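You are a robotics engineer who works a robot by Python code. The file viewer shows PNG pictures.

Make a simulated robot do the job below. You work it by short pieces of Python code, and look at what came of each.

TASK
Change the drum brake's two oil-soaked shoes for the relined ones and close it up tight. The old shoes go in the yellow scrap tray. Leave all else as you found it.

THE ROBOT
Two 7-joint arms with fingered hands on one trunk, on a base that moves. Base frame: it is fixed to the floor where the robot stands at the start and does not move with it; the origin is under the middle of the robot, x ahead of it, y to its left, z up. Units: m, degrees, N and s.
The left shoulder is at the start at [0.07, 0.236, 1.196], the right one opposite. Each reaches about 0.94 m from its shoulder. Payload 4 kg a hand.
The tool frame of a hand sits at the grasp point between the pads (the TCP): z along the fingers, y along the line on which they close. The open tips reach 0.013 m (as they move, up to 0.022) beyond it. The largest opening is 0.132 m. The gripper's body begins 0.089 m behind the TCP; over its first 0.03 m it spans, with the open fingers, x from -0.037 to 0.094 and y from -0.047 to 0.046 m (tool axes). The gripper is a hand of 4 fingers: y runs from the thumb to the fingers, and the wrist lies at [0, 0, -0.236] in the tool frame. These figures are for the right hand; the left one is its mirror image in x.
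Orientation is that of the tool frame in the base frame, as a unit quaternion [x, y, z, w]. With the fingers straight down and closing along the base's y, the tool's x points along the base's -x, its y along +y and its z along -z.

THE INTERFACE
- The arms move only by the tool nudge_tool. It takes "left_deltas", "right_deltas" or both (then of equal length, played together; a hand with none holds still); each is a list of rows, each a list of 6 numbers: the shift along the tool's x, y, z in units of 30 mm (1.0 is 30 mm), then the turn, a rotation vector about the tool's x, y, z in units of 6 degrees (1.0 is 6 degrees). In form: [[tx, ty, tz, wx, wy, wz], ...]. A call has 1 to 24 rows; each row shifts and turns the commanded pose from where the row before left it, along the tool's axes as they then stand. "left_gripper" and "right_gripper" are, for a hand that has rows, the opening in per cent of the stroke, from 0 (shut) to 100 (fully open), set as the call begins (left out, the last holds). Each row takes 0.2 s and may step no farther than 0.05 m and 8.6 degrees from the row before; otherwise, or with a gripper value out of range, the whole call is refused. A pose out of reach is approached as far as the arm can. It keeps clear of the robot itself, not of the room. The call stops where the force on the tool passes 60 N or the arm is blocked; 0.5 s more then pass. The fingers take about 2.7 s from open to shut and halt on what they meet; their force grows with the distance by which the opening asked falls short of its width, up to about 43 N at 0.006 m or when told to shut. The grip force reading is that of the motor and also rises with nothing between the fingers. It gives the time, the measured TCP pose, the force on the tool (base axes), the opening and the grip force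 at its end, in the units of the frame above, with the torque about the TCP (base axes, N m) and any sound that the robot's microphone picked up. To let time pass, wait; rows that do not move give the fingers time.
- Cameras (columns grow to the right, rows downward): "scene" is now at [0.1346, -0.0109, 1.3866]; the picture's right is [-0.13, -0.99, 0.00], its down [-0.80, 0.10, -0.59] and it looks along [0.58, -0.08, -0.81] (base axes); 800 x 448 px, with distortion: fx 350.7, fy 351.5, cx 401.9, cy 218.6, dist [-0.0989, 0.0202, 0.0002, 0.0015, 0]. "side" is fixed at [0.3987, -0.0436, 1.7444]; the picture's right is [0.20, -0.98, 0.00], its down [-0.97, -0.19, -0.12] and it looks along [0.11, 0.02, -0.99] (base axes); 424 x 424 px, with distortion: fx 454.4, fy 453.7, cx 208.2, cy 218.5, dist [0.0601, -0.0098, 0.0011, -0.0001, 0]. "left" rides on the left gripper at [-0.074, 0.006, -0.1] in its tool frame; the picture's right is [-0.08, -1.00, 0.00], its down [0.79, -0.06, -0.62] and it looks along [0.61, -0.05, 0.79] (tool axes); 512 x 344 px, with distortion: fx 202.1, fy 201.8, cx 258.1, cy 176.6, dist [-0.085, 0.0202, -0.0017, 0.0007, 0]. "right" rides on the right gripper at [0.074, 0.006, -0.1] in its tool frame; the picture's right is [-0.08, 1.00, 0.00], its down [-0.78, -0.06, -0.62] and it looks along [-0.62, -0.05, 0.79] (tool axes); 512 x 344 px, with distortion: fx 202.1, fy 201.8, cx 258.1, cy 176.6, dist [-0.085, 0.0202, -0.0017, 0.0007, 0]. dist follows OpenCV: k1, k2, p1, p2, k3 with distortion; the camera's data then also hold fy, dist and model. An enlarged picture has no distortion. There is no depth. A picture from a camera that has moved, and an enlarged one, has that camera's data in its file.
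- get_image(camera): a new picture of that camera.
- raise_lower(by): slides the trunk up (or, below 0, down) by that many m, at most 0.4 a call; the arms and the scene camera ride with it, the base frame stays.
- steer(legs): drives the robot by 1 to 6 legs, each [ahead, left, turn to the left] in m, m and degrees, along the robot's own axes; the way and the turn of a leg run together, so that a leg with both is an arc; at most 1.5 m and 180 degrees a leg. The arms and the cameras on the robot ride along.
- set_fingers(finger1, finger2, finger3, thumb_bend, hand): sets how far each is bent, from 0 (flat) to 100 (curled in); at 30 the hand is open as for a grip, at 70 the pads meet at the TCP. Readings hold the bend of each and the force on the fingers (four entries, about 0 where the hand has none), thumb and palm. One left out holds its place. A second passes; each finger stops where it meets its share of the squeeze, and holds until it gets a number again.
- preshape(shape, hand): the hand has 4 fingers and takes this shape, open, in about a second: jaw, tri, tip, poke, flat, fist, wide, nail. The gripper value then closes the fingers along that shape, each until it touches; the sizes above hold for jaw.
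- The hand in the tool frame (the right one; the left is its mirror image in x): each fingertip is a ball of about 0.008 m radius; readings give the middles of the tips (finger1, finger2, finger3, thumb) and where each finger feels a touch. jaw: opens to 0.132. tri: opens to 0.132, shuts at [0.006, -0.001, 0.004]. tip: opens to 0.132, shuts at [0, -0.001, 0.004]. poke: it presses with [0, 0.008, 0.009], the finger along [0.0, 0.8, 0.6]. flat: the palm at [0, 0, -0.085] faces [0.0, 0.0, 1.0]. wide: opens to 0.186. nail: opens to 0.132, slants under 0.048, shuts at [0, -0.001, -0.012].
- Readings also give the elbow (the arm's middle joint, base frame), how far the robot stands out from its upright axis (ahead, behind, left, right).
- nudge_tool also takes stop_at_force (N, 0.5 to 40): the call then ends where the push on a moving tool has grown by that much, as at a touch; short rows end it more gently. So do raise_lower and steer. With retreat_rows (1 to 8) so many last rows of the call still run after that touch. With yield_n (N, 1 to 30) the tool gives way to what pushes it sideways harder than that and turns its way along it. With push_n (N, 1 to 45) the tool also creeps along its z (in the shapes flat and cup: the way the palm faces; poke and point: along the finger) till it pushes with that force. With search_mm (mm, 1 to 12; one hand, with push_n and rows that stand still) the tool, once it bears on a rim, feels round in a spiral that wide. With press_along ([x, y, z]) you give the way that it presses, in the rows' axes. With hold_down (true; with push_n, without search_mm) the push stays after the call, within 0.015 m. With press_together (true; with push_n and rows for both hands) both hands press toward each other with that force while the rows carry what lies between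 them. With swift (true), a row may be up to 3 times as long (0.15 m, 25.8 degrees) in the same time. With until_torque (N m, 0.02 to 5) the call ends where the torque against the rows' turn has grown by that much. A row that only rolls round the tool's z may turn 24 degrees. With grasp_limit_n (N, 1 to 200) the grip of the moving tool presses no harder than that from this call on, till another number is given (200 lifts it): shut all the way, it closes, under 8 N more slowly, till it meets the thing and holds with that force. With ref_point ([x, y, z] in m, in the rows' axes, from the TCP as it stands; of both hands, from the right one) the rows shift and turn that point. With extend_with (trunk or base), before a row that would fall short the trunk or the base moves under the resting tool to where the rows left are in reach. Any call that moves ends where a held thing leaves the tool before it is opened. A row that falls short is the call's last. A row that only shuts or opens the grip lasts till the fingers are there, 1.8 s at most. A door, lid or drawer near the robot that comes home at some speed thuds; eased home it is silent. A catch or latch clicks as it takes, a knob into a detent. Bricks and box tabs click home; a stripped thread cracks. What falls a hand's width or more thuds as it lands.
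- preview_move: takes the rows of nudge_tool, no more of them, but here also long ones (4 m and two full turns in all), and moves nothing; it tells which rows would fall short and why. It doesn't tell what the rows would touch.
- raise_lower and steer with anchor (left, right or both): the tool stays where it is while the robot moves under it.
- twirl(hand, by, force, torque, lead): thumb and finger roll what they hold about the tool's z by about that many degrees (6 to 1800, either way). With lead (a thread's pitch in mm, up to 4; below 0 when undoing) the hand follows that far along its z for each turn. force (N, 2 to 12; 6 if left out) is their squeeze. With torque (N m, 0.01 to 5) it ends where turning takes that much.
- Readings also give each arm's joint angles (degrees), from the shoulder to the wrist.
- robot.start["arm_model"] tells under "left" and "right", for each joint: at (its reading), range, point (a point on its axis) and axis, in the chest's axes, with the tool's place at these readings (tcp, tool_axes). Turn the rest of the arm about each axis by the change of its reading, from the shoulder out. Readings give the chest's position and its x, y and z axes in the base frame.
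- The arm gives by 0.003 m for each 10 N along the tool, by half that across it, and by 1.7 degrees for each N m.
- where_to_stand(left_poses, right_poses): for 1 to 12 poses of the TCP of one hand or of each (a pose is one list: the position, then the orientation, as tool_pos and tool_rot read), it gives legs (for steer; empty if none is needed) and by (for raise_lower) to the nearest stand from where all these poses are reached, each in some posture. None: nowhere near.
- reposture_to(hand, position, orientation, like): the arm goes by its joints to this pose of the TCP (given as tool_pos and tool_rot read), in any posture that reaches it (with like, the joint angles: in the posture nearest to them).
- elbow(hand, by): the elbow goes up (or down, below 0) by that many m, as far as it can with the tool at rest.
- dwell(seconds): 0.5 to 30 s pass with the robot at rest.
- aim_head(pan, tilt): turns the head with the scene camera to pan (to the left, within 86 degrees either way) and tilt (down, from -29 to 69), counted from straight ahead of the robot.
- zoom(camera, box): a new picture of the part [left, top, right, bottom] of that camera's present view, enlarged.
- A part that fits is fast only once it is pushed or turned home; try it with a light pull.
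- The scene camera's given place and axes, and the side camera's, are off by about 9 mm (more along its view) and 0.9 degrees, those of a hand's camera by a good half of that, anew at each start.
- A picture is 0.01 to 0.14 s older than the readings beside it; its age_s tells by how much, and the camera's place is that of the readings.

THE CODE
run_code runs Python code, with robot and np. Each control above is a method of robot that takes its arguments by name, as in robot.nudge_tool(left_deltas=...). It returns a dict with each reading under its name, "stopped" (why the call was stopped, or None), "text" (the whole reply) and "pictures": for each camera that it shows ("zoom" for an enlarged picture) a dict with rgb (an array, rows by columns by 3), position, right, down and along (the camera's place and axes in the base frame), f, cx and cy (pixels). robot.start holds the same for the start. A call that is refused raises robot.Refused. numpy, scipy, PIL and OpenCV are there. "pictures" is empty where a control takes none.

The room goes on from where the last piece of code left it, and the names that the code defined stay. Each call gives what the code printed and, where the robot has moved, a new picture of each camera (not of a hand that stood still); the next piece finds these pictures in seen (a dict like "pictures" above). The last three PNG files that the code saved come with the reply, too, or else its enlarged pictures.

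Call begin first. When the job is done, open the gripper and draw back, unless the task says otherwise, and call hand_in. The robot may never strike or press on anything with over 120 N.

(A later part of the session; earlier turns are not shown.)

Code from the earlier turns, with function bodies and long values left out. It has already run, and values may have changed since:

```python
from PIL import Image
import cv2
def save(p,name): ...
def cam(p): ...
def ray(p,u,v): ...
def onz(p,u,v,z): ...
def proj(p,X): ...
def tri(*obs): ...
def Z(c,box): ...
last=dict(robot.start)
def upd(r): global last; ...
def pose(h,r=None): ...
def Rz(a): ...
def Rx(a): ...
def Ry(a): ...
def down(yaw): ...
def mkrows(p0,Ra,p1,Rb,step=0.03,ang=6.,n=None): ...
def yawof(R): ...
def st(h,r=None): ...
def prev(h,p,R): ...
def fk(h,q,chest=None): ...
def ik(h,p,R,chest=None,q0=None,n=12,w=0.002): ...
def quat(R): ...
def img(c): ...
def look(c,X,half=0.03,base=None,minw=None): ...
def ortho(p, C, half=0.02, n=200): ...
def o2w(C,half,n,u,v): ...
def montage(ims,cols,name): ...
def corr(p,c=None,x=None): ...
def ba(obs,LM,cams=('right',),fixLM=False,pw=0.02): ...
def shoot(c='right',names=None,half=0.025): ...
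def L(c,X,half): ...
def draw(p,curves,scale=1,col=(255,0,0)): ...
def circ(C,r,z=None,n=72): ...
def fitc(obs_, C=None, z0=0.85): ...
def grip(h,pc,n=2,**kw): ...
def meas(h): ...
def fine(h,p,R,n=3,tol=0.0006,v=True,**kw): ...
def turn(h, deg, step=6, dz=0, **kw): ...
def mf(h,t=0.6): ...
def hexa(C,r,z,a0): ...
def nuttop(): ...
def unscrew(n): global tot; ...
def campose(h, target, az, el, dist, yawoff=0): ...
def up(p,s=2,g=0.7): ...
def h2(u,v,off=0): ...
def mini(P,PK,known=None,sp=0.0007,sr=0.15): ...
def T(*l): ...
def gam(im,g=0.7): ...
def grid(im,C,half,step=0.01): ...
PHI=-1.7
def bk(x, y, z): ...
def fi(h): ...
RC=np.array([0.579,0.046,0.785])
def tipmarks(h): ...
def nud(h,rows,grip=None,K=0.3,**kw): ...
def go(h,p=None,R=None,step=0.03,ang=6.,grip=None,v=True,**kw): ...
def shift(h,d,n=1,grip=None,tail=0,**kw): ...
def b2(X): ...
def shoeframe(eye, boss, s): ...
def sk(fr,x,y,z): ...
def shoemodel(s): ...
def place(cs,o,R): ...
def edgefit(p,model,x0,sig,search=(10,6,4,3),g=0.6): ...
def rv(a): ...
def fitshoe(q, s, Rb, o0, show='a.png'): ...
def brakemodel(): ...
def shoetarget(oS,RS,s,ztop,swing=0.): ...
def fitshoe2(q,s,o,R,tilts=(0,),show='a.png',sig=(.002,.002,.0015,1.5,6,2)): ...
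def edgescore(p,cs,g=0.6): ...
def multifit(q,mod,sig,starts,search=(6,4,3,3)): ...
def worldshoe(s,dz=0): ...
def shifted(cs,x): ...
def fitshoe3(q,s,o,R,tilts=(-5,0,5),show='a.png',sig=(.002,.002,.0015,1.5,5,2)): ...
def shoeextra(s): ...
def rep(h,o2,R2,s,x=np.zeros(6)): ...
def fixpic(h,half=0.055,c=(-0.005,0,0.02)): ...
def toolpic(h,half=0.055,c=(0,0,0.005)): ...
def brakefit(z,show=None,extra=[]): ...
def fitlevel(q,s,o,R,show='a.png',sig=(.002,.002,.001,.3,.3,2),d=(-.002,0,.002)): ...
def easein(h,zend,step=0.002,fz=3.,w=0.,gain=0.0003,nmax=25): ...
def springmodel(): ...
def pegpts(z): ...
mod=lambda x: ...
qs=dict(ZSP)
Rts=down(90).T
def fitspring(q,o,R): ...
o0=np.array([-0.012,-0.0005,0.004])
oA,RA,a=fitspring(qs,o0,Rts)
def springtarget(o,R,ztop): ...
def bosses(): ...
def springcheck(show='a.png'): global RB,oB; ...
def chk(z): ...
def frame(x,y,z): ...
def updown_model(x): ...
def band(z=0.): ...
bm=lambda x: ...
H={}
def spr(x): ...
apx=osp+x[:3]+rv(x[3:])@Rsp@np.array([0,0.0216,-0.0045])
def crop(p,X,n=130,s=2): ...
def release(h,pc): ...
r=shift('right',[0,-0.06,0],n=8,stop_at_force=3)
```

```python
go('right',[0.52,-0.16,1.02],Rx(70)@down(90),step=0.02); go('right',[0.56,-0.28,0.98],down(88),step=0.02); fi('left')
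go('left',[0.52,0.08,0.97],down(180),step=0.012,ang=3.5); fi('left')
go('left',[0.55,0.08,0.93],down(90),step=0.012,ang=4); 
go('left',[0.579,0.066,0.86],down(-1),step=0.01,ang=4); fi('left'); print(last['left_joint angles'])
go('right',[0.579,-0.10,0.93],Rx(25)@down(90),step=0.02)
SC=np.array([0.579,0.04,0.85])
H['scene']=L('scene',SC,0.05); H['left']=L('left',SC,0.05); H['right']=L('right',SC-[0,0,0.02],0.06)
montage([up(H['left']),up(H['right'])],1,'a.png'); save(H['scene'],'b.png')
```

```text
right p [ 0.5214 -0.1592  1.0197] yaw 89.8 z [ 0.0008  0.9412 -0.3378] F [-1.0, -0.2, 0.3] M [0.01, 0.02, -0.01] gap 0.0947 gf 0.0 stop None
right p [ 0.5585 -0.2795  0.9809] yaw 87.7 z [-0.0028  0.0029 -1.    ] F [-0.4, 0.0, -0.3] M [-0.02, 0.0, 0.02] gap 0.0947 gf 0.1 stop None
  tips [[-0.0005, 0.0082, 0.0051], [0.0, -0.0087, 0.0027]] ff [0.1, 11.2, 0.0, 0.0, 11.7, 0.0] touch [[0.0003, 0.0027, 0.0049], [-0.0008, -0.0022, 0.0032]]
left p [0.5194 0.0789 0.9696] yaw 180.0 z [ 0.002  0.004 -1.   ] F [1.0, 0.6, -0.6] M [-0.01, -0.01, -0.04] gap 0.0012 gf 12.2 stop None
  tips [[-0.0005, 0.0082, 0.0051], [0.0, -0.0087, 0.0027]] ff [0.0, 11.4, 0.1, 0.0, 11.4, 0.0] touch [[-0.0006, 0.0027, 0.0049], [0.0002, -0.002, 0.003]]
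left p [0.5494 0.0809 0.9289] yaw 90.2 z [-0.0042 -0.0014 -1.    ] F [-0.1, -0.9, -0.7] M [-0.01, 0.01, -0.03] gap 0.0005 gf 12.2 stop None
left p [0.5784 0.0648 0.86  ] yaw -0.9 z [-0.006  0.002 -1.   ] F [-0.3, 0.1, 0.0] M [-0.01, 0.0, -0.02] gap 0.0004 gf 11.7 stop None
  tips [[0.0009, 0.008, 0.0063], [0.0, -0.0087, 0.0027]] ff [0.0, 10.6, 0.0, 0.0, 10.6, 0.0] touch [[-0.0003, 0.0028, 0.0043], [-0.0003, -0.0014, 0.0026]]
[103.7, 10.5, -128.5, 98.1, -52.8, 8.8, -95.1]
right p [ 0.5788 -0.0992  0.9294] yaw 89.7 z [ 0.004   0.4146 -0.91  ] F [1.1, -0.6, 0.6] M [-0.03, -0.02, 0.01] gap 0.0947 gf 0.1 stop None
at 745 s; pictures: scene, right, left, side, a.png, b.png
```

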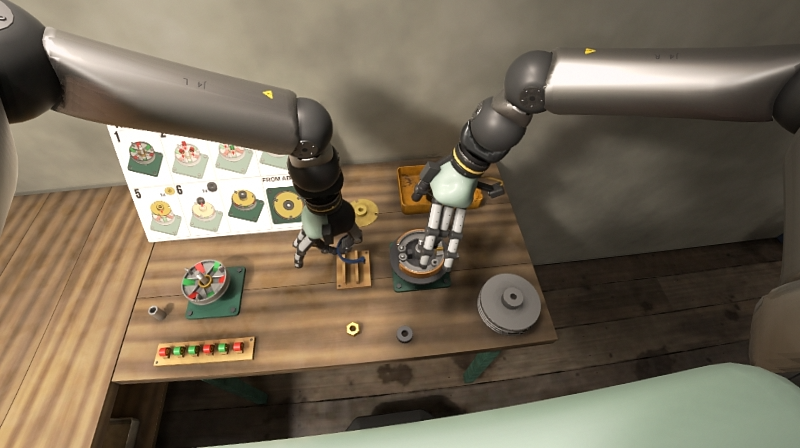

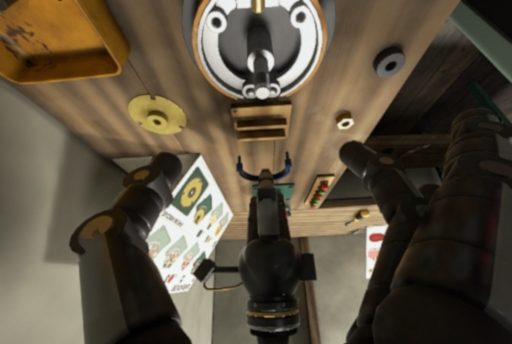

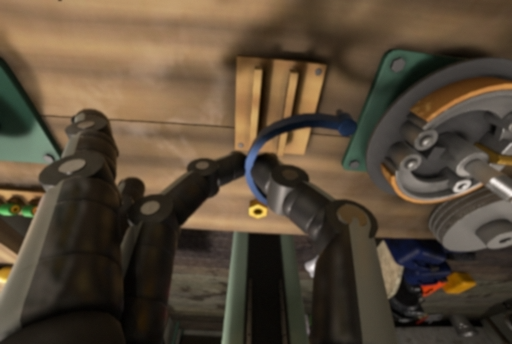

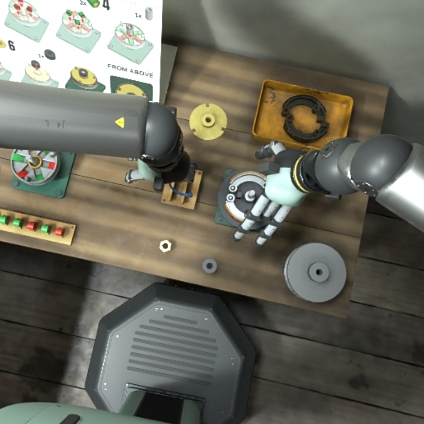

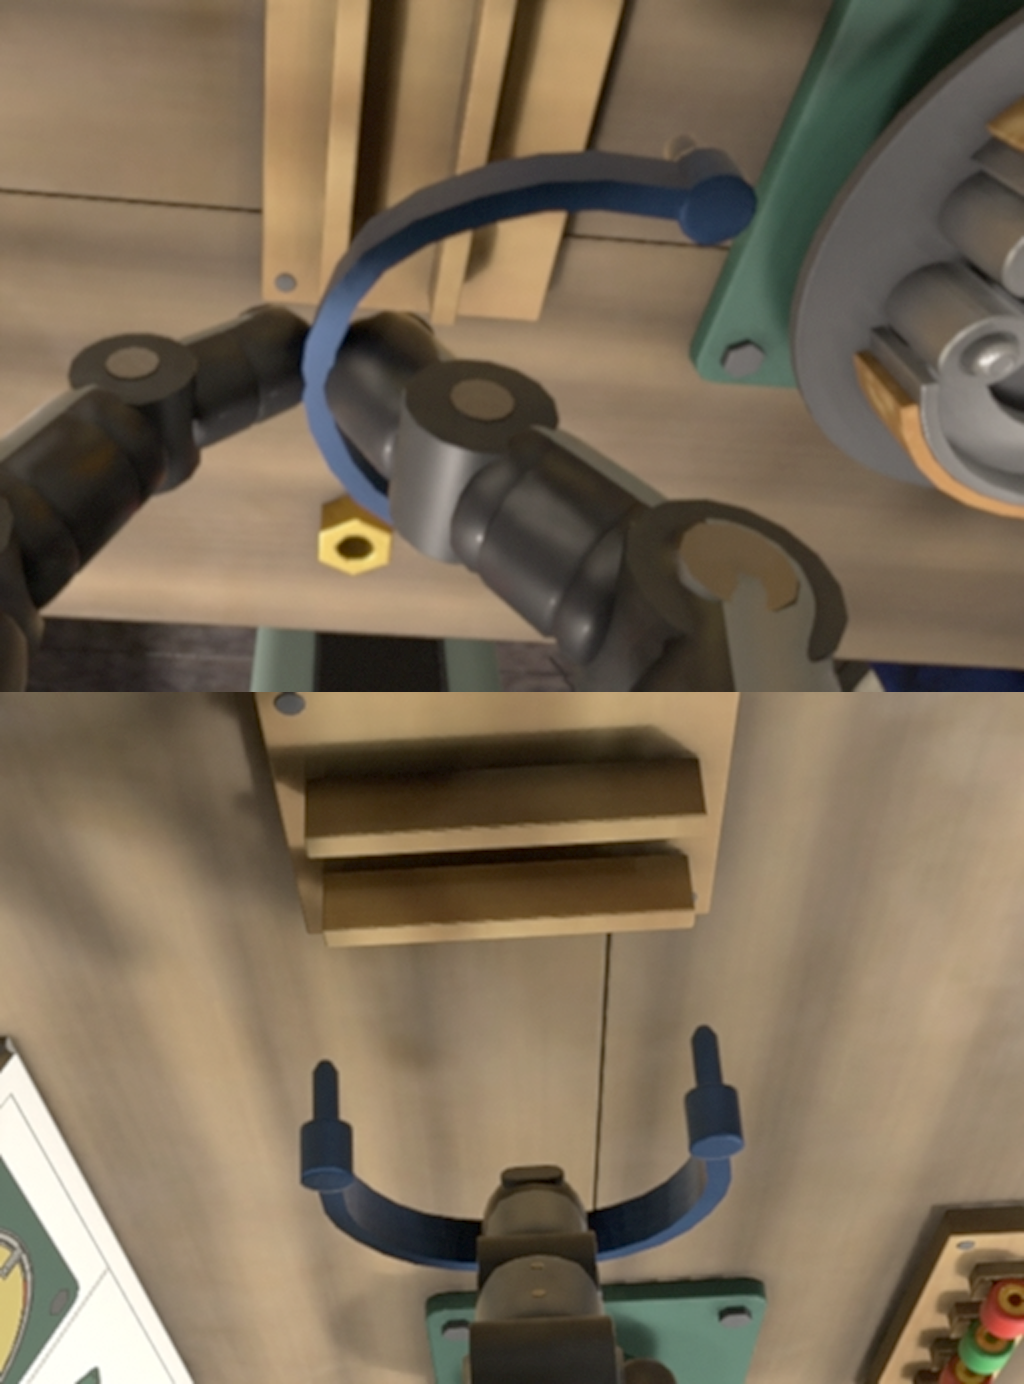

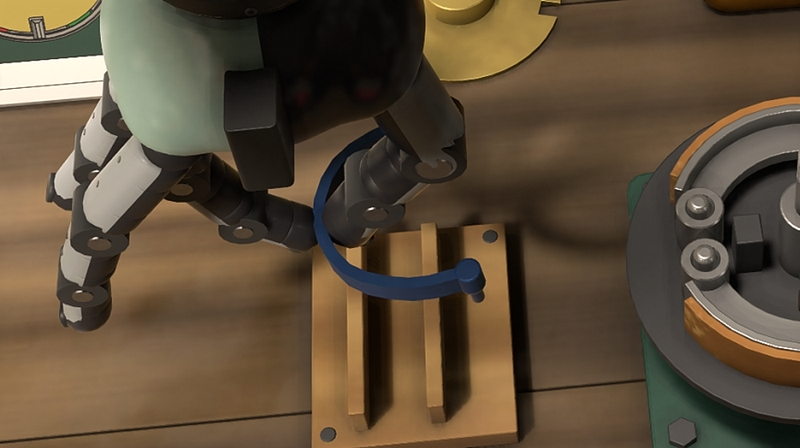

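```python
pN,e1=tri((H['scene'],467,269),(H['right'],*h2(717,1141,692))); tN,e2=tri((H['scene'],478,298),(H['right'],*h2(704,1032,692)))
pF,e3=tri((H['left'],*h2(717,210)),(H['right'],*h2(327,1177,692))); tF,e4=tri((H['left'],*h2(682,145)),(H['right'],*h2(325,1065,692)))
print(pN,tN,pF,tF,e1,e2,e3,e4)
def springfull():
    return band(-0.0005)+springmodel()
pl,Rl=pose('left')
xs=(pF-pN)/np.linalg.norm(pF-pN); zs_=((pN-tN)+(pF-tF)); zs_-=xs*(zs_@xs); zs_/=np.linalg.norm(zs_); print('peg axis',zs_)
ap0=pl+Rl@np.array([0,0,0.0005]); ys=ap0-(pN+pF)/2; ys-=xs*(ys@xs); print('len',np.linalg.norm(ys)); ys/=np.linalg.norm(ys); print('y axis',ys)
Rs0=frame(xs,ys,np.cross(xs,ys)); os0=(pN+pF)/2+0.0261*ys
mod=lambda x: place(springfull(),os0+x[:3],rv(x[3:])@Rs0)
xa=multifit(H['scene'],mod,[.001,.001,.001,2,1,1],[np.zeros(6)]); xb=multifit(H['left'],mod,[.001,.001,.001,2,1,1],[np.zeros(6)]); print(xa,xb)
montage([gam(draw(H['left'],mod(np.zeros(6)),1.5),0.8),crop({**H['scene'],'rgb':draw(H['scene'],mod(np.zeros(6)))},os0,130,2)],2,'a.png')
```

```text
[0.5482 0.0193 0.8655] [0.5481 0.0174 0.8462] [0.6094 0.022  0.8652] [0.6097 0.02   0.8454] [0.0008, 0.0008] [0.0003, 0.0003] [0.0006, 0.0006] [0.0006, 0.0006]
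peg axis [0.0004 0.0985 0.9951]
len 0.04499563013914095
y axis [-0.0446  0.9909 -0.127 ]
scores [0.099]
scores [0.09]
[-0.0022 -0.0008  0.0065  3.0671  2.3712 -1.5619] [ 0.0002 -0.0003  0.0002  2.4049 -0.2298 -0.2301]
at 745 s; pictures: a.png
```

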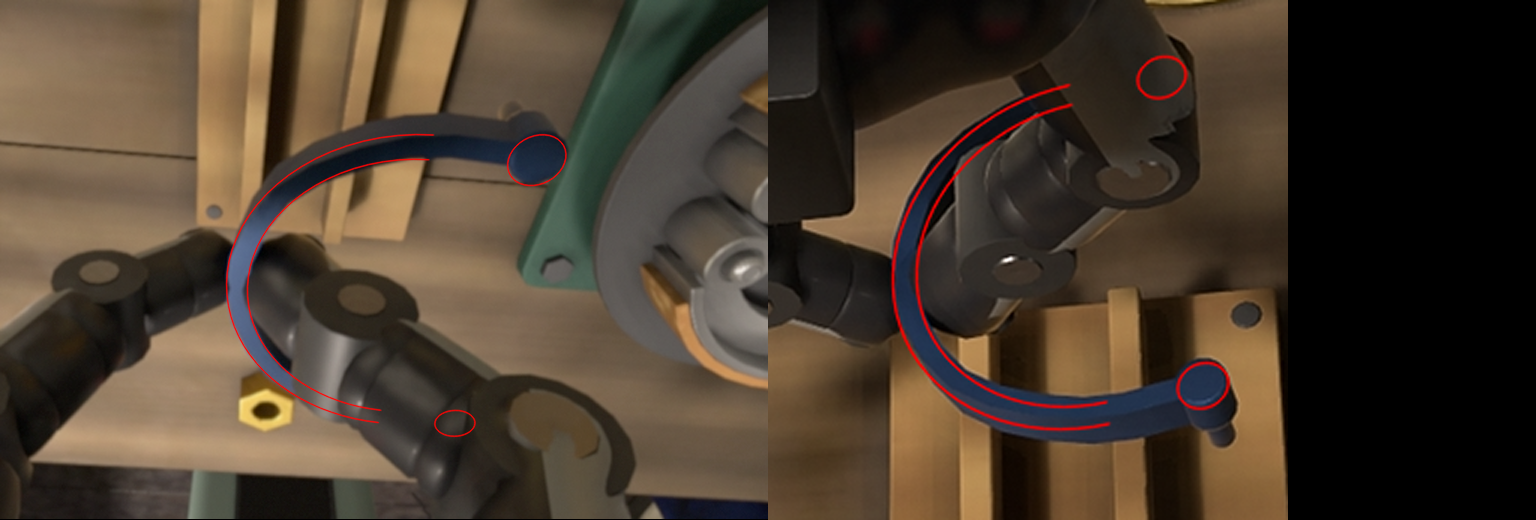

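```python
go('right',[0.579,-0.13,0.91],Rx(30)@down(90),step=0.02)
Q=Rz(-3.0)@Rx(5.0)
aps=(pN+pF)/2+0.0477*np.array([-0.0446,0.994,-0.0985])
tgt=np.array([0.5792,0.0668,0.8075])
p1=tgt+Q@(pl-aps); R1=Q@Rl; print(p1)
go('left',p1,R1,step=0.005,ang=2)
r=shift('left',[0,0,-0.016],n=12,stop_at_force=2); st('left'); fi('left'); print(mf('left'))
H['scene']=L('scene',RC+[0,0,0.005],0.05); H['left']=L('left',RC,0.045); H['right']=L('right',RC,0.04)
montage([up(H['left']),up(H['right'])],1,'a.png'); save(H['scene'],'b.png')
```

```text
right p [ 0.5805 -0.1317  0.9085] yaw 90.4 z [ 0.0026  0.4988 -0.8667] F [-0.3, 0.4, 0.0] M [-0.03, 0.01, -0.01] gap 0.0947 gf 0.2 stop None
[0.581  0.064  0.8067]
left p [0.5804 0.065  0.8071] yaw -3.9 z [-0.009   0.0883 -0.9961] F [0.1, -0.6, 0.6] M [0.0, -0.02, -0.01] gap 0.0004 gf 11.7 stop None
left p [0.58   0.0653 0.793 ] yaw -3.8 z [-0.0072  0.0842 -0.9964] F [0.4, 0.0, 0.7] M [0.02, 0.03, -0.01] gap 0.0004 gf 12.2 stop None
  tips [[0.0005, 0.0073, 0.0048], [0.0001, -0.0102, 0.0034]] ff [0.0, 10.9, 0.0, 0.0, 10.8, 0.0] touch [[-0.0003, 0.0021, 0.0048], [0.0001, -0.0023, 0.0038]]
[ 0.7  -0.29  1.07]
at 752 s; pictures: scene, right, left, side, a.png, b.png
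```

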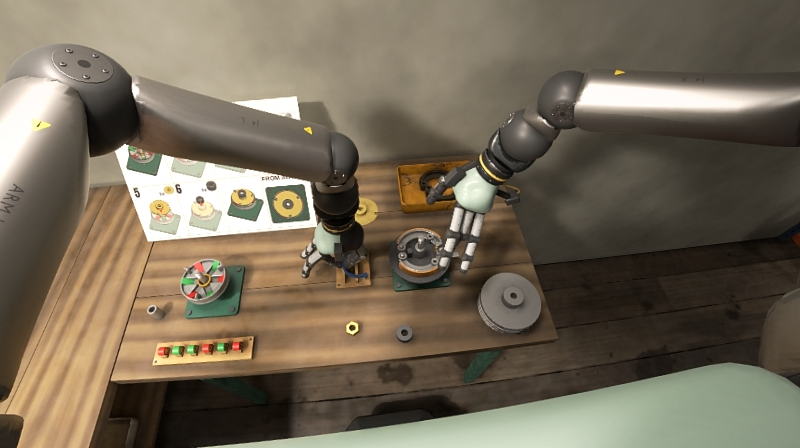

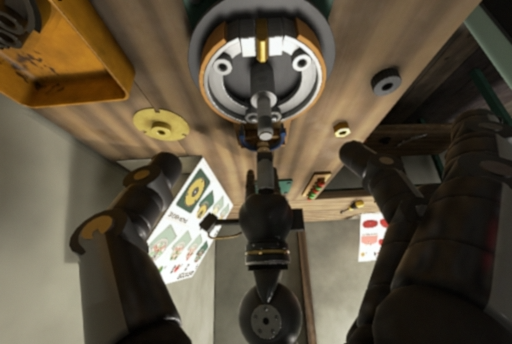

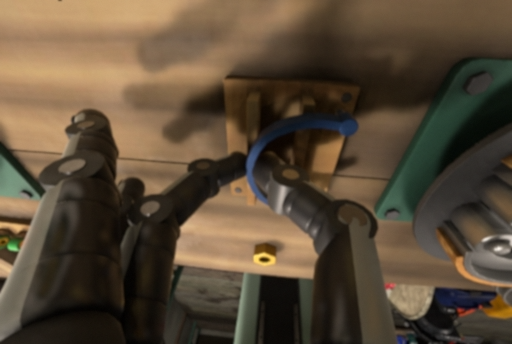

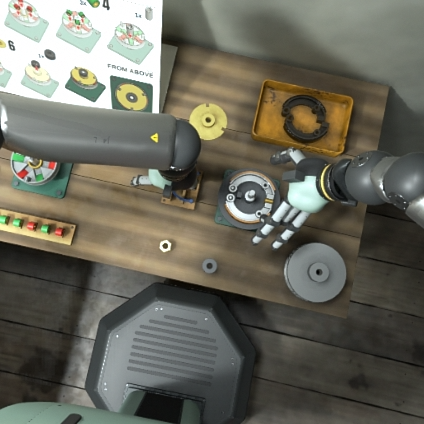

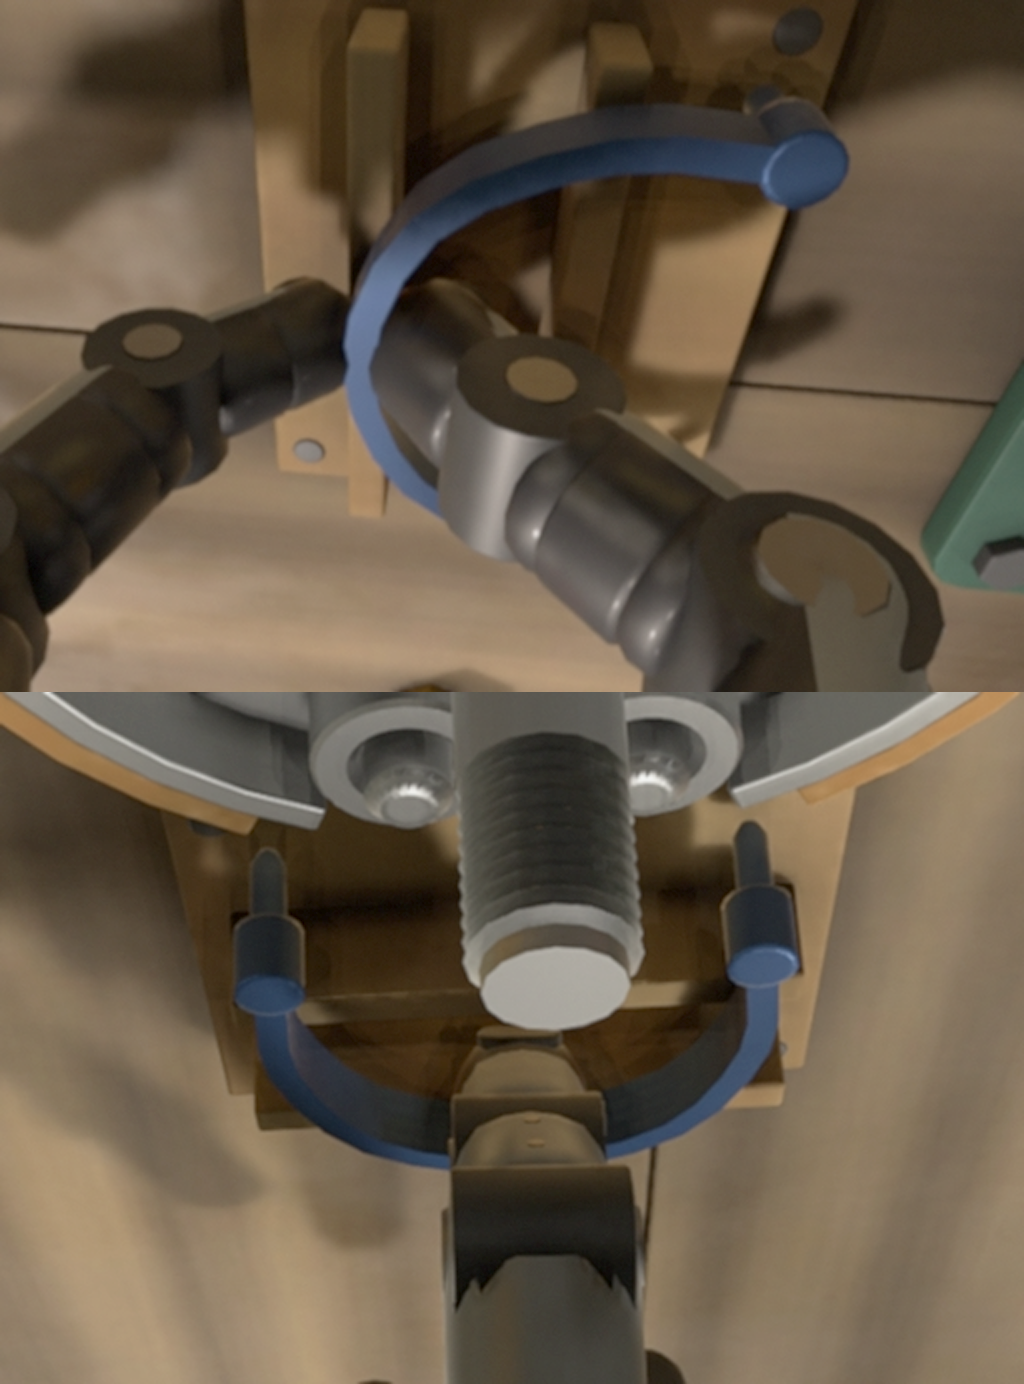

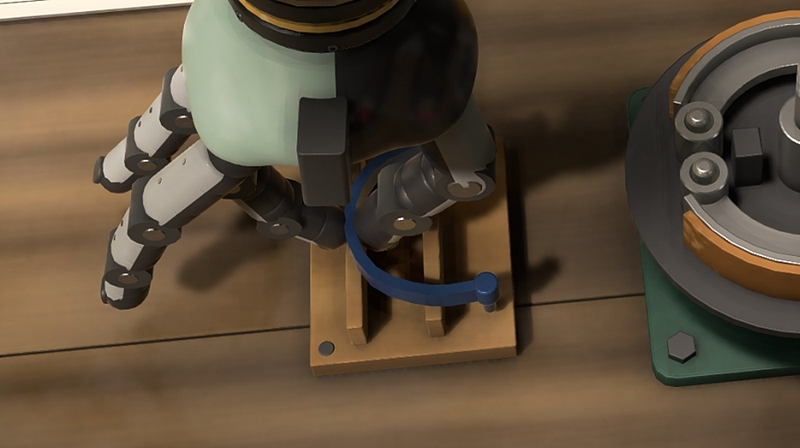

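```python
grip('left',8,4); meas('left'); st('left'); fi('left'); print(mf('left'))
assert max(last['left_finger forces'])<1.5 and last['left_finger_gap']>0.007
r=shift('left',[0,0,0.012],n=6); fi('left')
H['scene']=L('scene',RC+[0,0,0.005],0.05); save(H['scene'],'b.png')
H['left']=L('left',RC,0.045); Image.fromarray(up(H['left'])).save('a.png')
```

```text
left p [0.5799 0.0655 0.7927] yaw -3.8 z [-0.0072  0.0842 -0.9964] F [0.7, 0.3, 0.6] M [0.02, 0.02, -0.02] gap 0.0124 gf 0.0 stop None
  tips [[0.0005, 0.013, 0.0055], [0.0001, -0.0156, 0.0029]] ff [0.0, 0.0, 0.0, 0.1, 0.0, 0.1] touch [[-0.0002, 0.0017, 0.0047], [0.0, -0.0029, 0.0035]]
[ 0.21 -0.05  0.13]
  tips [[0.0005, 0.013, 0.0055], [0.0001, -0.0156, 0.0029]] ff [0.0, 0.0, 0.0, 0.1, 0.0, 0.1] touch [[-0.0002, 0.0017, 0.0047], [0.0, -0.0029, 0.0035]]
at 757 s; pictures: scene, left, side, b.png, a.png
```

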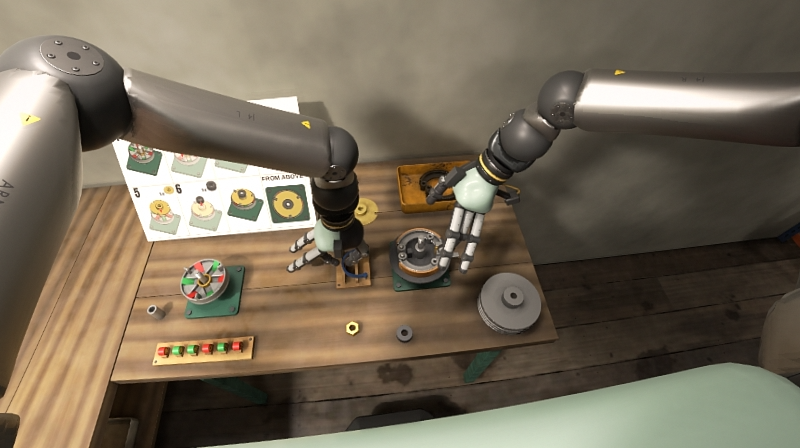

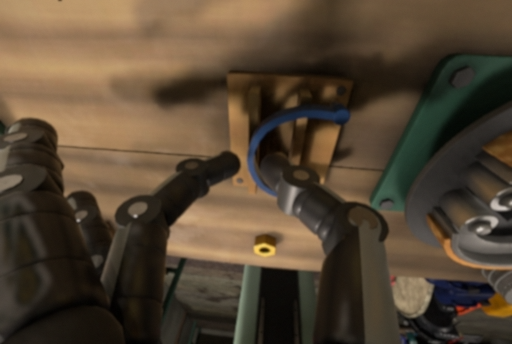

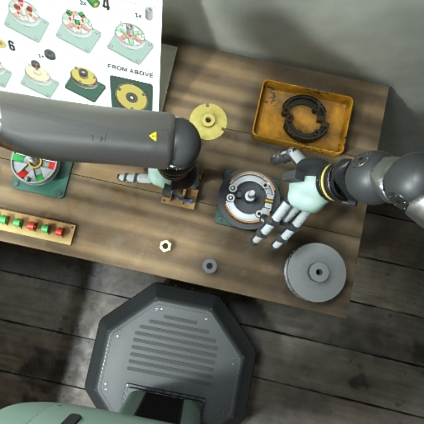

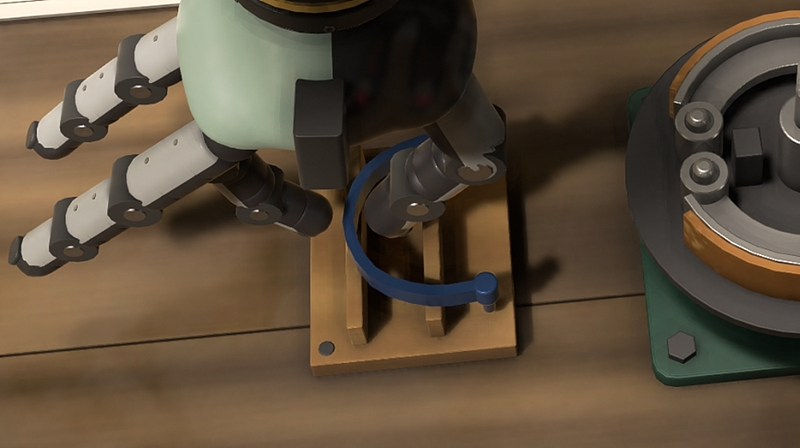

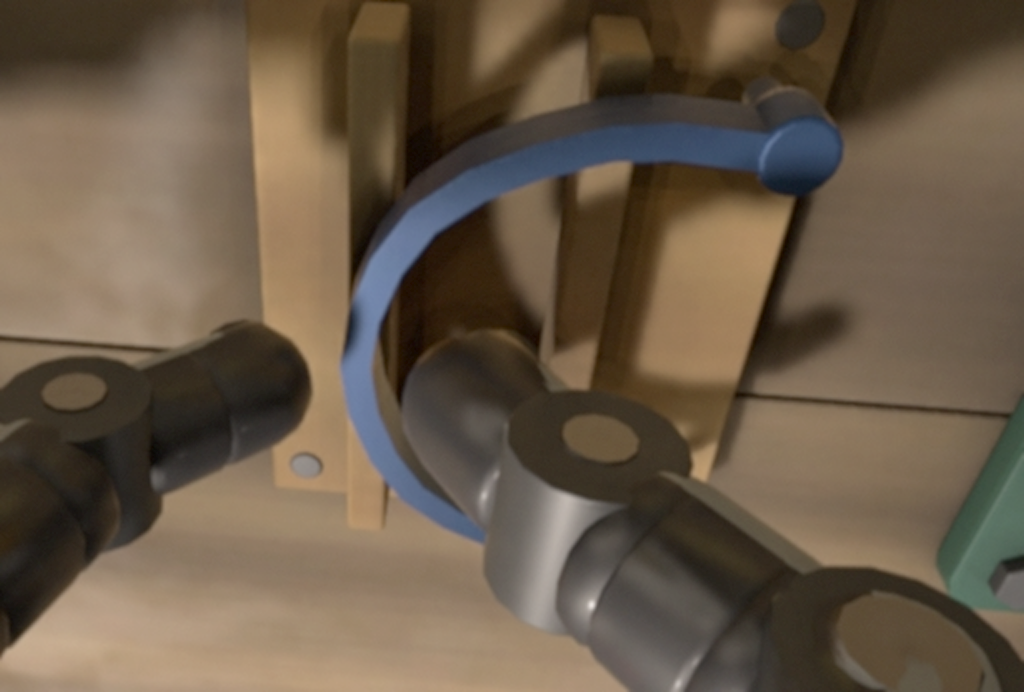

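```python
shift('left',[0,0,0.08],n=6)
go('left',[0.53,0.20,0.98],down(45)); go('left',[0.50,0.32,1.04],down(90))
grip('right',60,2)
go('right',[0.579,-0.06,0.93],down(88.5),step=0.02); go('right',[0.579,0.033,0.915],down(88.5),step=0.02); go('right',[0.579,0.033,0.82],down(88.5),step=0.012)
q,z=toolpic('right',0.045,(0.0,0,0.025))
o_s=np.array([0.5800,0.0445,0.7945]);
mod=lambda x: place(springmodel()+springmodel()+band(-0.0005),o_s+x[:3],Rz(PHI+x[3]))
x=multifit(z,mod,[.002,.002,.0005,2],[np.array([dx,dy,0,0]) for dx in(-.002,0,.002) for dy in(-.002,0,.002)]); print(x)
Image.fromarray(gam(draw(z,mod(x),2),0.6)).save('a.png')
SPO,SPA=o_s+x[:3],PHI+x[3]; print(SPO,SPA)
```

```text
left p [0.53   0.2017 0.9809] yaw 44.6 z [-0.0037 -0.0015 -1.    ] F [-0.1, 0.7, 0.9] M [-0.01, -0.03, -0.05] gap 0.0124 gf 0.1 stop None
left p [0.4994 0.3215 1.0421] yaw 89.7 z [-0.0028 -0.0028 -1.    ] F [0.8, 0.5, -0.1] M [0.0, -0.01, 0.01] gap 0.0124 gf 0.2 stop None
right p [ 0.5789 -0.0592  0.9312] yaw 88.5 z [-0.0014  0.0014 -1.    ] F [-0.8, 0.8, -0.3] M [0.03, 0.0, 0.0] gap 0.0774 gf 0.1 stop None
right p [0.5779 0.0315 0.9153] yaw 88.5 z [-0.0028  0.     -1.    ] F [0.1, 0.1, 0.0] M [-0.03, -0.03, 0.01] gap 0.0774 gf 0.1 stop None
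right p [0.5784 0.0344 0.8201] yaw 88.5 z [-0.0028  0.     -1.    ] F [0.6, -0.1, -0.3] M [0.0, 0.0, -0.03] gap 0.0774 gf 0.0 stop None
scores [0.109, 0.109, 0.109, 0.108, 0.108, 0.107, 0.107, 0.103, 0.043]
[-0.0003 -0.0002 -0.0005  0.722 ]
[0.5797 0.0443 0.794 ] -0.9779781804523896
at 772 s; pictures: scene, right, left, side, a.png
```

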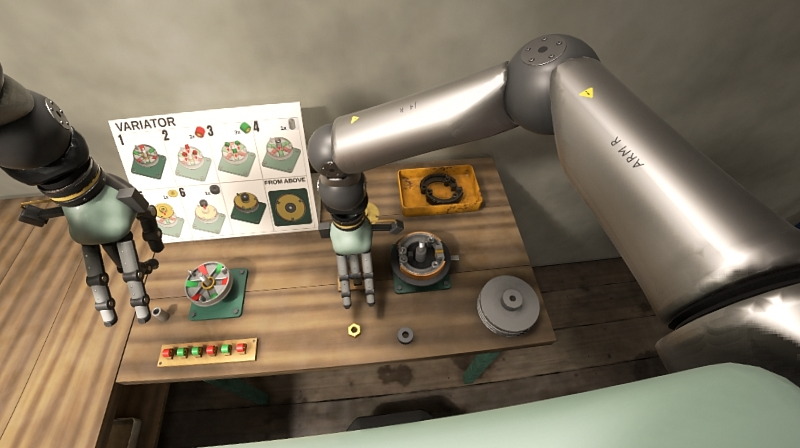

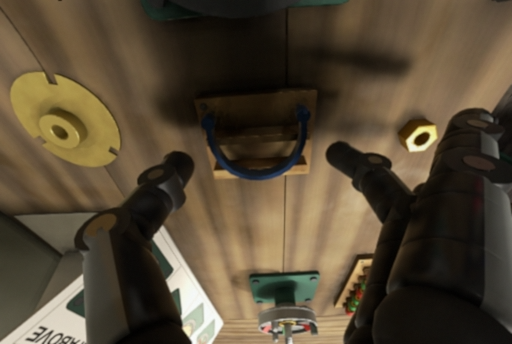

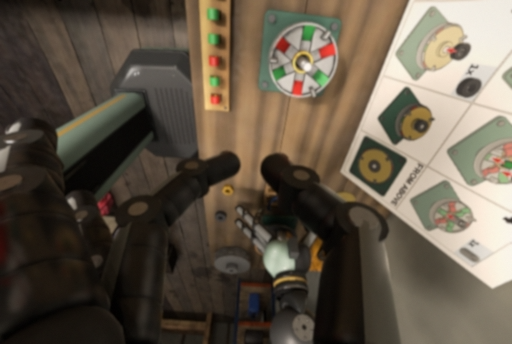

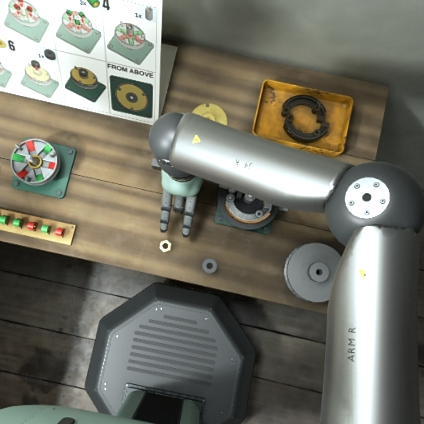

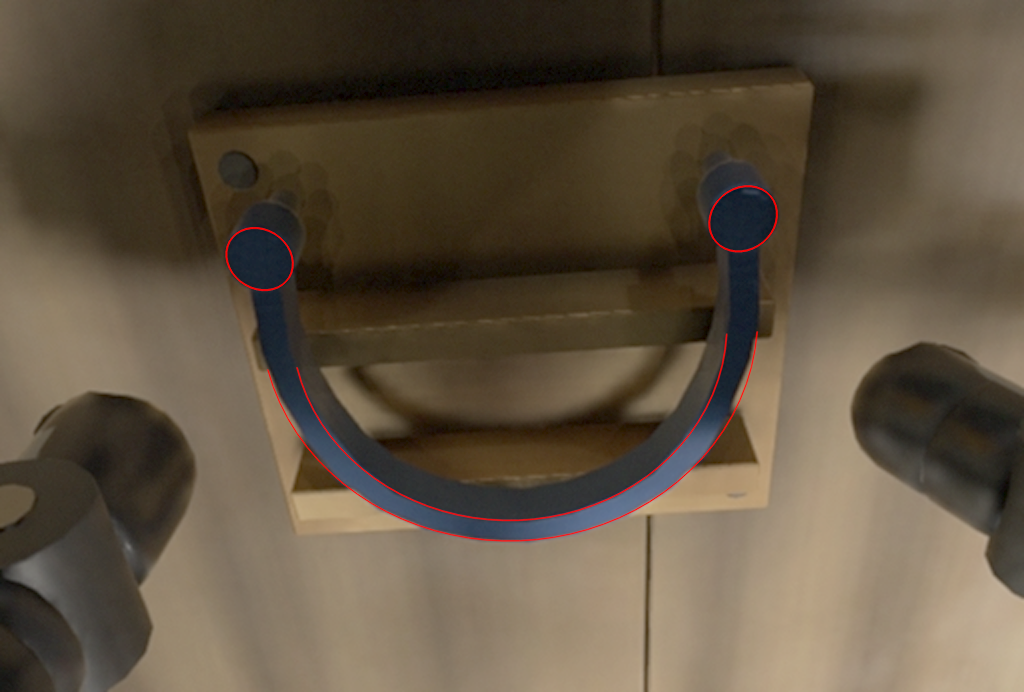

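```python
r=go('right',[0.5788,0.0320,0.7980],down(89.0),step=0.003,stop_at_force=2.5)
q,z=toolpic('right',0.045,(0.0,0,0.005))
x=multifit(z,mod,[.002,.002,.001,2],[np.array([dx,dy,0,0]) for dx in(-.002,0,.002) for dy in(-.002,0,.002)]); p,R=pose('right'); so=R.T@(o_s+x[:3]-p); print('spring origin in tool',so)
if so[2]>0.0048:
    shift('right',[0,0,-(so[2]-0.004)],n=2,stop_at_force=2.5); st('right')
grip('right',42,3,grasp_limit_n=12); meas('right'); st('right'); fi('right'); print(mf('right'))
assert last['right_grip_force']>8
r=shift('right',[0,0,0.02],n=10,stop_at_force=3); st('right'); fi('right')
q,z=toolpic('right',0.04,(0,0,0))
oB,RB,b=fitspring(q,o0,Rts)
Image.fromarray(gam(draw(q,place(springmodel()+band(-0.0005),oB,RB),2),0.6)).save('a.png')
```

```text
right p [0.5789 0.0322 0.7979] yaw 88.5 z [-0.0028  0.     -1.    ] F [0.1, 0.2, 0.3] M [-0.01, -0.01, -0.03] gap 0.0774 gf 0.1 stop None
scores [0.115, 0.115, 0.115, 0.115, 0.115, 0.115, 0.114, 0.101, 0.039]
spring origin in tool [-0.0125  0.0002  0.0045]
right p [0.579  0.0324 0.7983] yaw 88.5 z [ 0.  0. -1.] F [-0.1, -0.5, 0.8] M [0.05, -0.01, -0.01] gap 0.0614 gf 12.0 stop None
  tips [[0.0003, 0.0378, 0.0043], [0.0, -0.0417, 0.0035]] ff [0.0, 10.7, 0.1, 0.1, 10.8, 0.1] touch [[-0.0002, 0.0333, 0.0052], [0.0002, -0.0337, 0.0037]]
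[0.27 0.28 0.21]
right p [0.5793 0.0319 0.8186] yaw 88.5 z [-0.0028  0.     -1.    ] F [0.3, -0.3, -0.5] M [0.03, -0.02, 0.0] gap 0.0614 gf 11.6 stop None
  tips [[0.0003, 0.0378, 0.0043], [0.0, -0.0417, 0.0035]] ff [0.0, 10.7, 0.0, 0.0, 10.6, 0.1] touch [[0.0007, 0.0338, 0.0047], [0.0, -0.0342, 0.0055]]
scores [0.124, 0.124, 0.124, 0.124, 0.123, 0.123, 0.122, 0.094, 0.086]
spring in tool [-12.381   -0.1388   3.8513] -0.6560278552122069
at 780 s; pictures: scene, right, side, a.png
```

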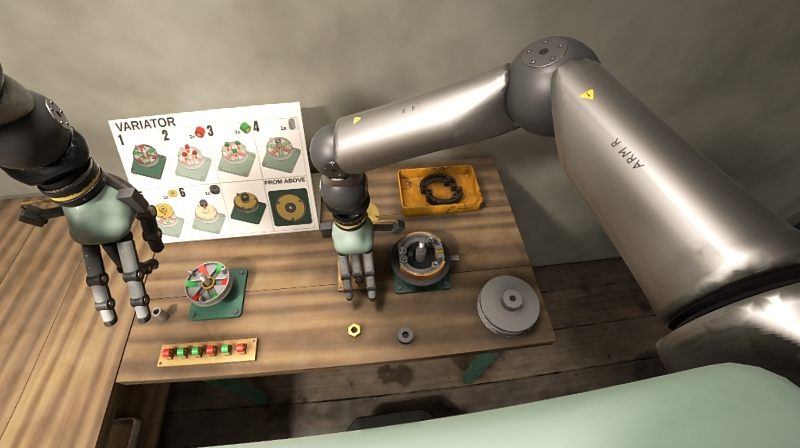

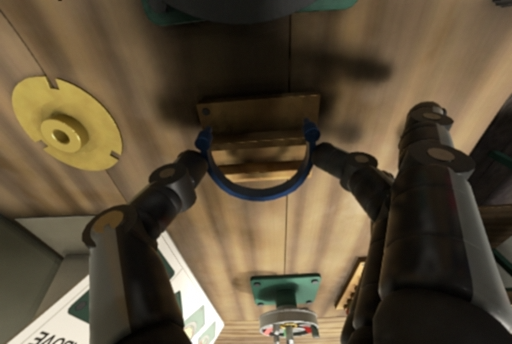

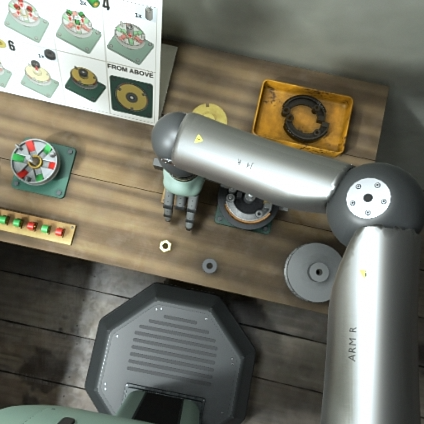

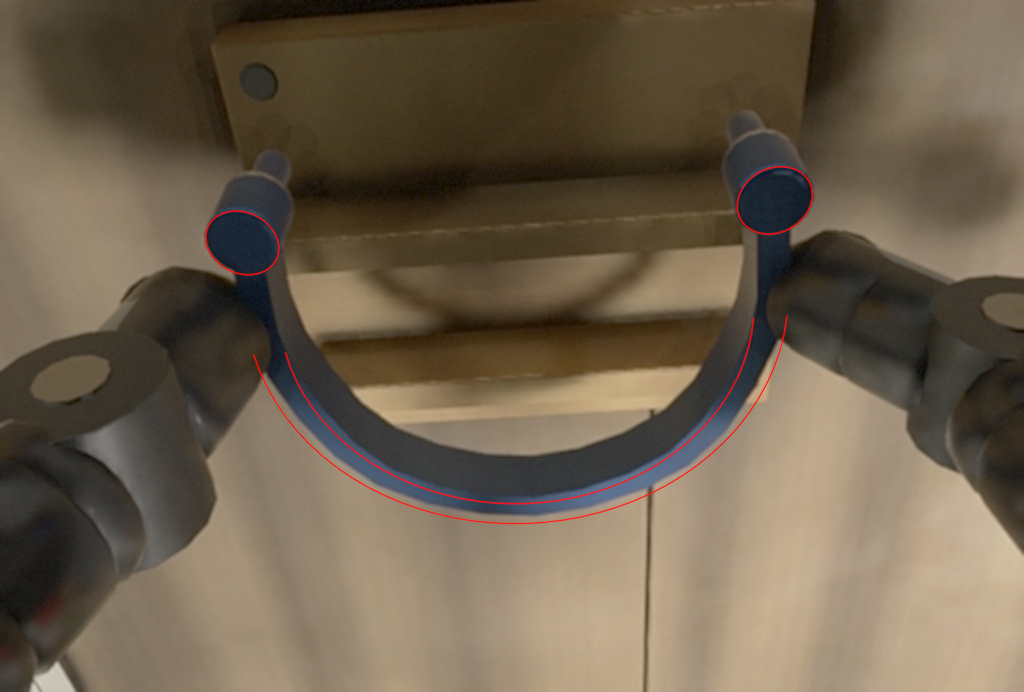

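```python
def fitspring2(q,o,R,ref=0.):
    m=np.array([0,-.0261,0]); c=o+R@m
    def PR(x):
        R2=R@rv([x[4],0,x[3]]); return c+x[:3]-R2@m,R2
    mod=lambda x: place(springmodel()*3+[b[8:-8] for b in band(-0.0005)],*PR(x))
    x=multifit(q,mod,[.002,.002,.001,2,3],[np.array([dx,0,0,0,t]) for dx in(-.001,.001) for t in(-3,0,3)])
    x2=x.copy(); x2[4]-=ref; o2,R2=PR(x2)
    print('peg mid in tool',(c+x[:3])*1000,'yaw',x[3],'tilt',x[4]); return o2,R2,x[4]
_,_,tref=fitspring2(qs,oA,RA)
oB,RB,_=fitspring2(q,oB,RB,tref)
go('right',[0.579,0.03,0.915],step=0.012)
p,R=springtarget(oB,RB,0.911); go('right',p,R,step=0.015)
p,R=springtarget(oB,RB,0.865); go('right',p,R,step=0.008,stop_at_force=3)
p,R=springtarget(oB,RB,0.849); go('right',p,R,step=0.004,stop_at_force=3)
def springcheck(show='a.png'):
    global oB,RB
    q,z=toolpic('right',0.042,(0.005,0,0.012))
    def modb(x): return shifted(bosses()+bosses()+brakemodel()[1:2]+worldshoe(-1)[4:6]+worldshoe(1)[4:6],x)
    x=multifit(z,modb,[.002,.002,.001,.2,.2,.3],[np.array([dx,dy,0,0,0,0]) for dx in(-.0015,0,.0015) for dy in(-.0015,0,.0015)])
    pm,Rm=pose('right')
    pg=[pm+Rm@(oB+RB@v) for v in pegpts(-0.020)]; hl=shifted([np.array([bk(s*30.6,-25.9,0.8235) for s in(-1,1)])],x)[0]
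    d=np.array(pg)-hl; print('brake shift',(x[:3]*1000).round(1),x[3:].round(2),'peg tips - holes mm',(d*1000).round(1).tolist())
    cs=modb(x)[:4]+[circ(v,0.002) for v in pg]+place(springmodel(),pm+Rm@oB,Rm@RB)
    im=draw(z,cs,2); Image.fromarray(gam(im,0.7)).save(show); return d
d=springcheck()
```

```text
scores [0.122, 0.122, 0.121, 0.121, 0.121, 0.111]
peg mid in tool [15.0214 -0.1036  3.6672] yaw -0.013130991048190432 tilt -1.5288042036121832
scores [0.127, 0.127, 0.127, 0.127, 0.111, 0.111]
peg mid in tool [13.7211 -0.4179  3.8754] yaw 0.005052319805501609 tilt -1.8759369702527637
right p [0.5796 0.0294 0.9145] yaw 89.2 z [ 0.  0. -1.] F [-0.1, -0.1, -0.4] M [-0.01, 0.01, 0.01] gap 0.0614 gf 11.9 stop None
right p [ 0.5744 -0.1154  0.9133] yaw 87.7 z [-0.0012  0.0099 -1.    ] F [0.4, 0.5, 0.4] M [0.01, 0.03, -0.02] gap 0.0614 gf 12.2 stop None
right p [ 0.5748 -0.1126  0.8672] yaw 87.7 z [ 0.0072  0.0041 -1.    ] F [-0.6, 0.3, -0.2] M [0.02, 0.0, -0.04] gap 0.0616 gf 11.8 stop None
right p [ 0.5747 -0.1123  0.8537] yaw 87.7 z [ 0.0072  0.0041 -1.    ] F [0.8, -0.1, 0.7] M [-0.02, -0.04, -0.01] gap 0.0616 gf 11.7 stop None
scores [0.088, 0.088, 0.086, 0.083, 0.082, 0.081, 0.072, 0.07, 0.052]
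brake shift [ 0.4 -0.7  1. ] [-0.41  0.02  0.44] peg tips - holes mm [[-0.2, 1.5, 5.0], [-0.1, 1.1, 5.4]]
at 788 s; pictures: scene, right, side, a.png
```

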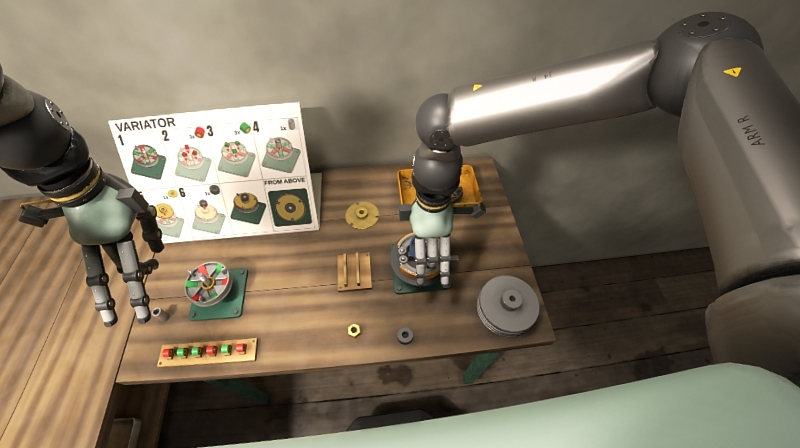

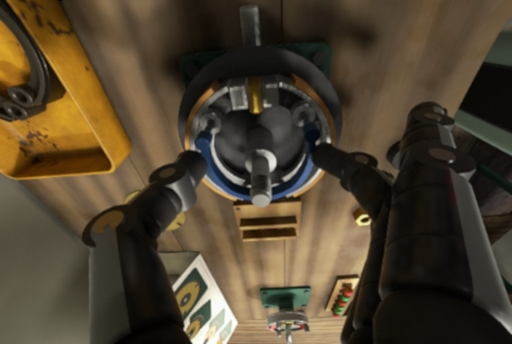

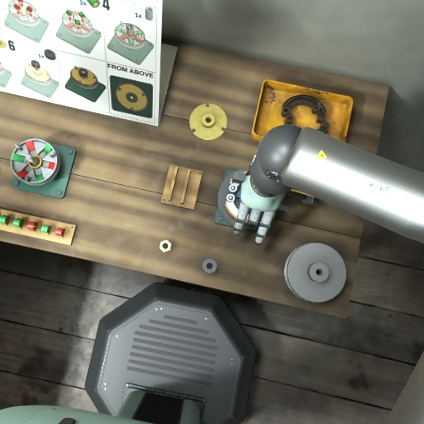

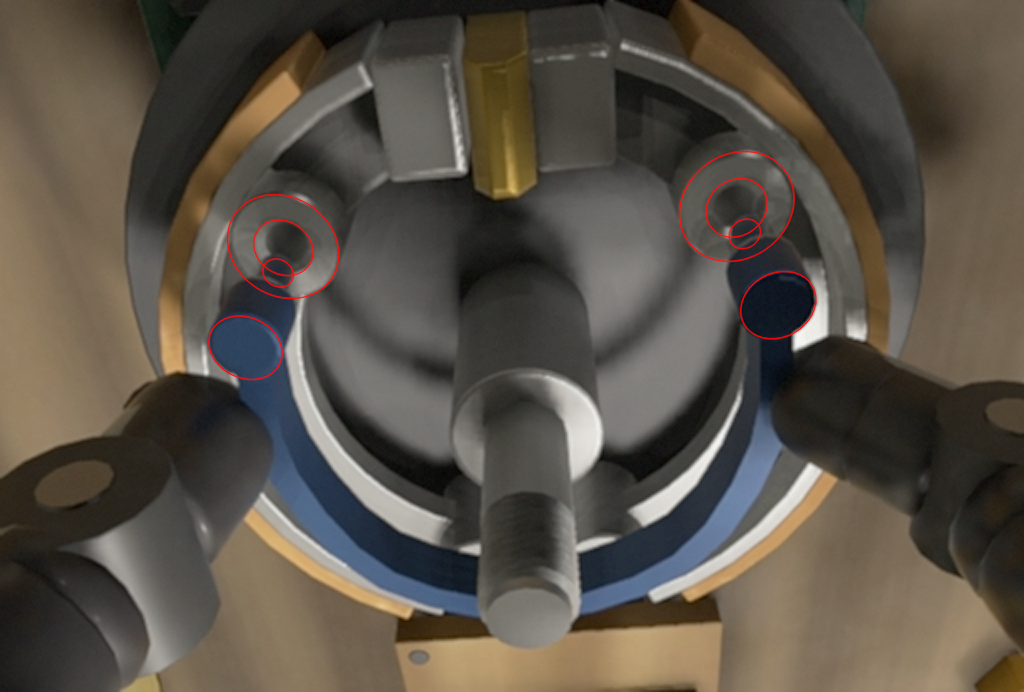

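```python
shift('right',[0.0001,-0.0012,-0.003],n=2)
d=springcheck('b.png')
m=d.mean(0)
if np.linalg.norm(m[:2])>0.0007: shift('right',[-0.7*m[0],-0.7*m[1],0])
f=easein('right',0.835,step=0.0015,fz=1.3,w=0.3); fi('right')
d=springcheck()
```

```text
scores [0.087, 0.086, 0.085, 0.08, 0.08, 0.079, 0.078, 0.077, 0.076]
brake shift [0.2 0.1 0.5] [-0.28  0.26  0.65] peg tips - holes mm [[-0.5, 1.2, 2.0], [-0.4, 0.6, 2.7]]
[ 0.5747 -0.1136  0.852 ] [-0.2 -0.5 -0.2] [-0.04, 0.03, -0.01]
[ 0.5744 -0.1149  0.8472] [-0.  -0.1 -0.4] [-0.01, -0.01, 0.02]
[ 0.5745 -0.1142  0.848 ] [ 0.2  0.3 -0.3] [0.0, 0.0, -0.03]
[ 0.5753 -0.1146  0.8475] [-0.4  0.5  0.6] [0.01, 0.03, 0.01]
[ 0.5758 -0.1131  0.8459] [-0.8  0.6  1. ] [-0.01, 0.02, -0.01]
[ 0.5729 -0.1132  0.8434] [0.1 0.5 0.1] [-0.03, 0.01, 0.01]
[ 0.5753 -0.1139  0.8423] [ 0.2 -0.  -0.2] [0.01, -0.01, -0.03]
[ 0.5749 -0.1138  0.8404] [ 0.1 -0.3 -0.4] [-0.01, 0.0, -0.02]
[ 0.575  -0.1121  0.8389] [-0.1 -0.2  0.2] [-0.03, 0.0, -0.01]
[ 0.5754 -0.1136  0.8385] [0.3 0.1 0.3] [0.02, -0.03, 0.01]
[ 0.5748 -0.1125  0.837 ] [-0.4 -0.2  3.8] [-0.04, -0.15, 0.01]
  tips [[0.0003, 0.0378, 0.0043], [-0.0001, -0.0408, 0.0027]] ff [0.1, 11.6, 0.0, 0.0, 14.3, 0.1] touch [[-0.0007, 0.0325, 0.0042], [0.0009, -0.0377, 0.006]]
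scores [0.077, 0.077, 0.076, 0.075, 0.072, 0.069, 0.069, 0.058, 0.045]
brake shift [ 0.1 -0.   1. ] [-0.88 -0.07 -0.07] peg tips - holes mm [[0.3, 0.8, -12.0], [0.5, 0.8, -11.8]]
at 805 s; pictures: scene, right, side, b.png, a.png
```

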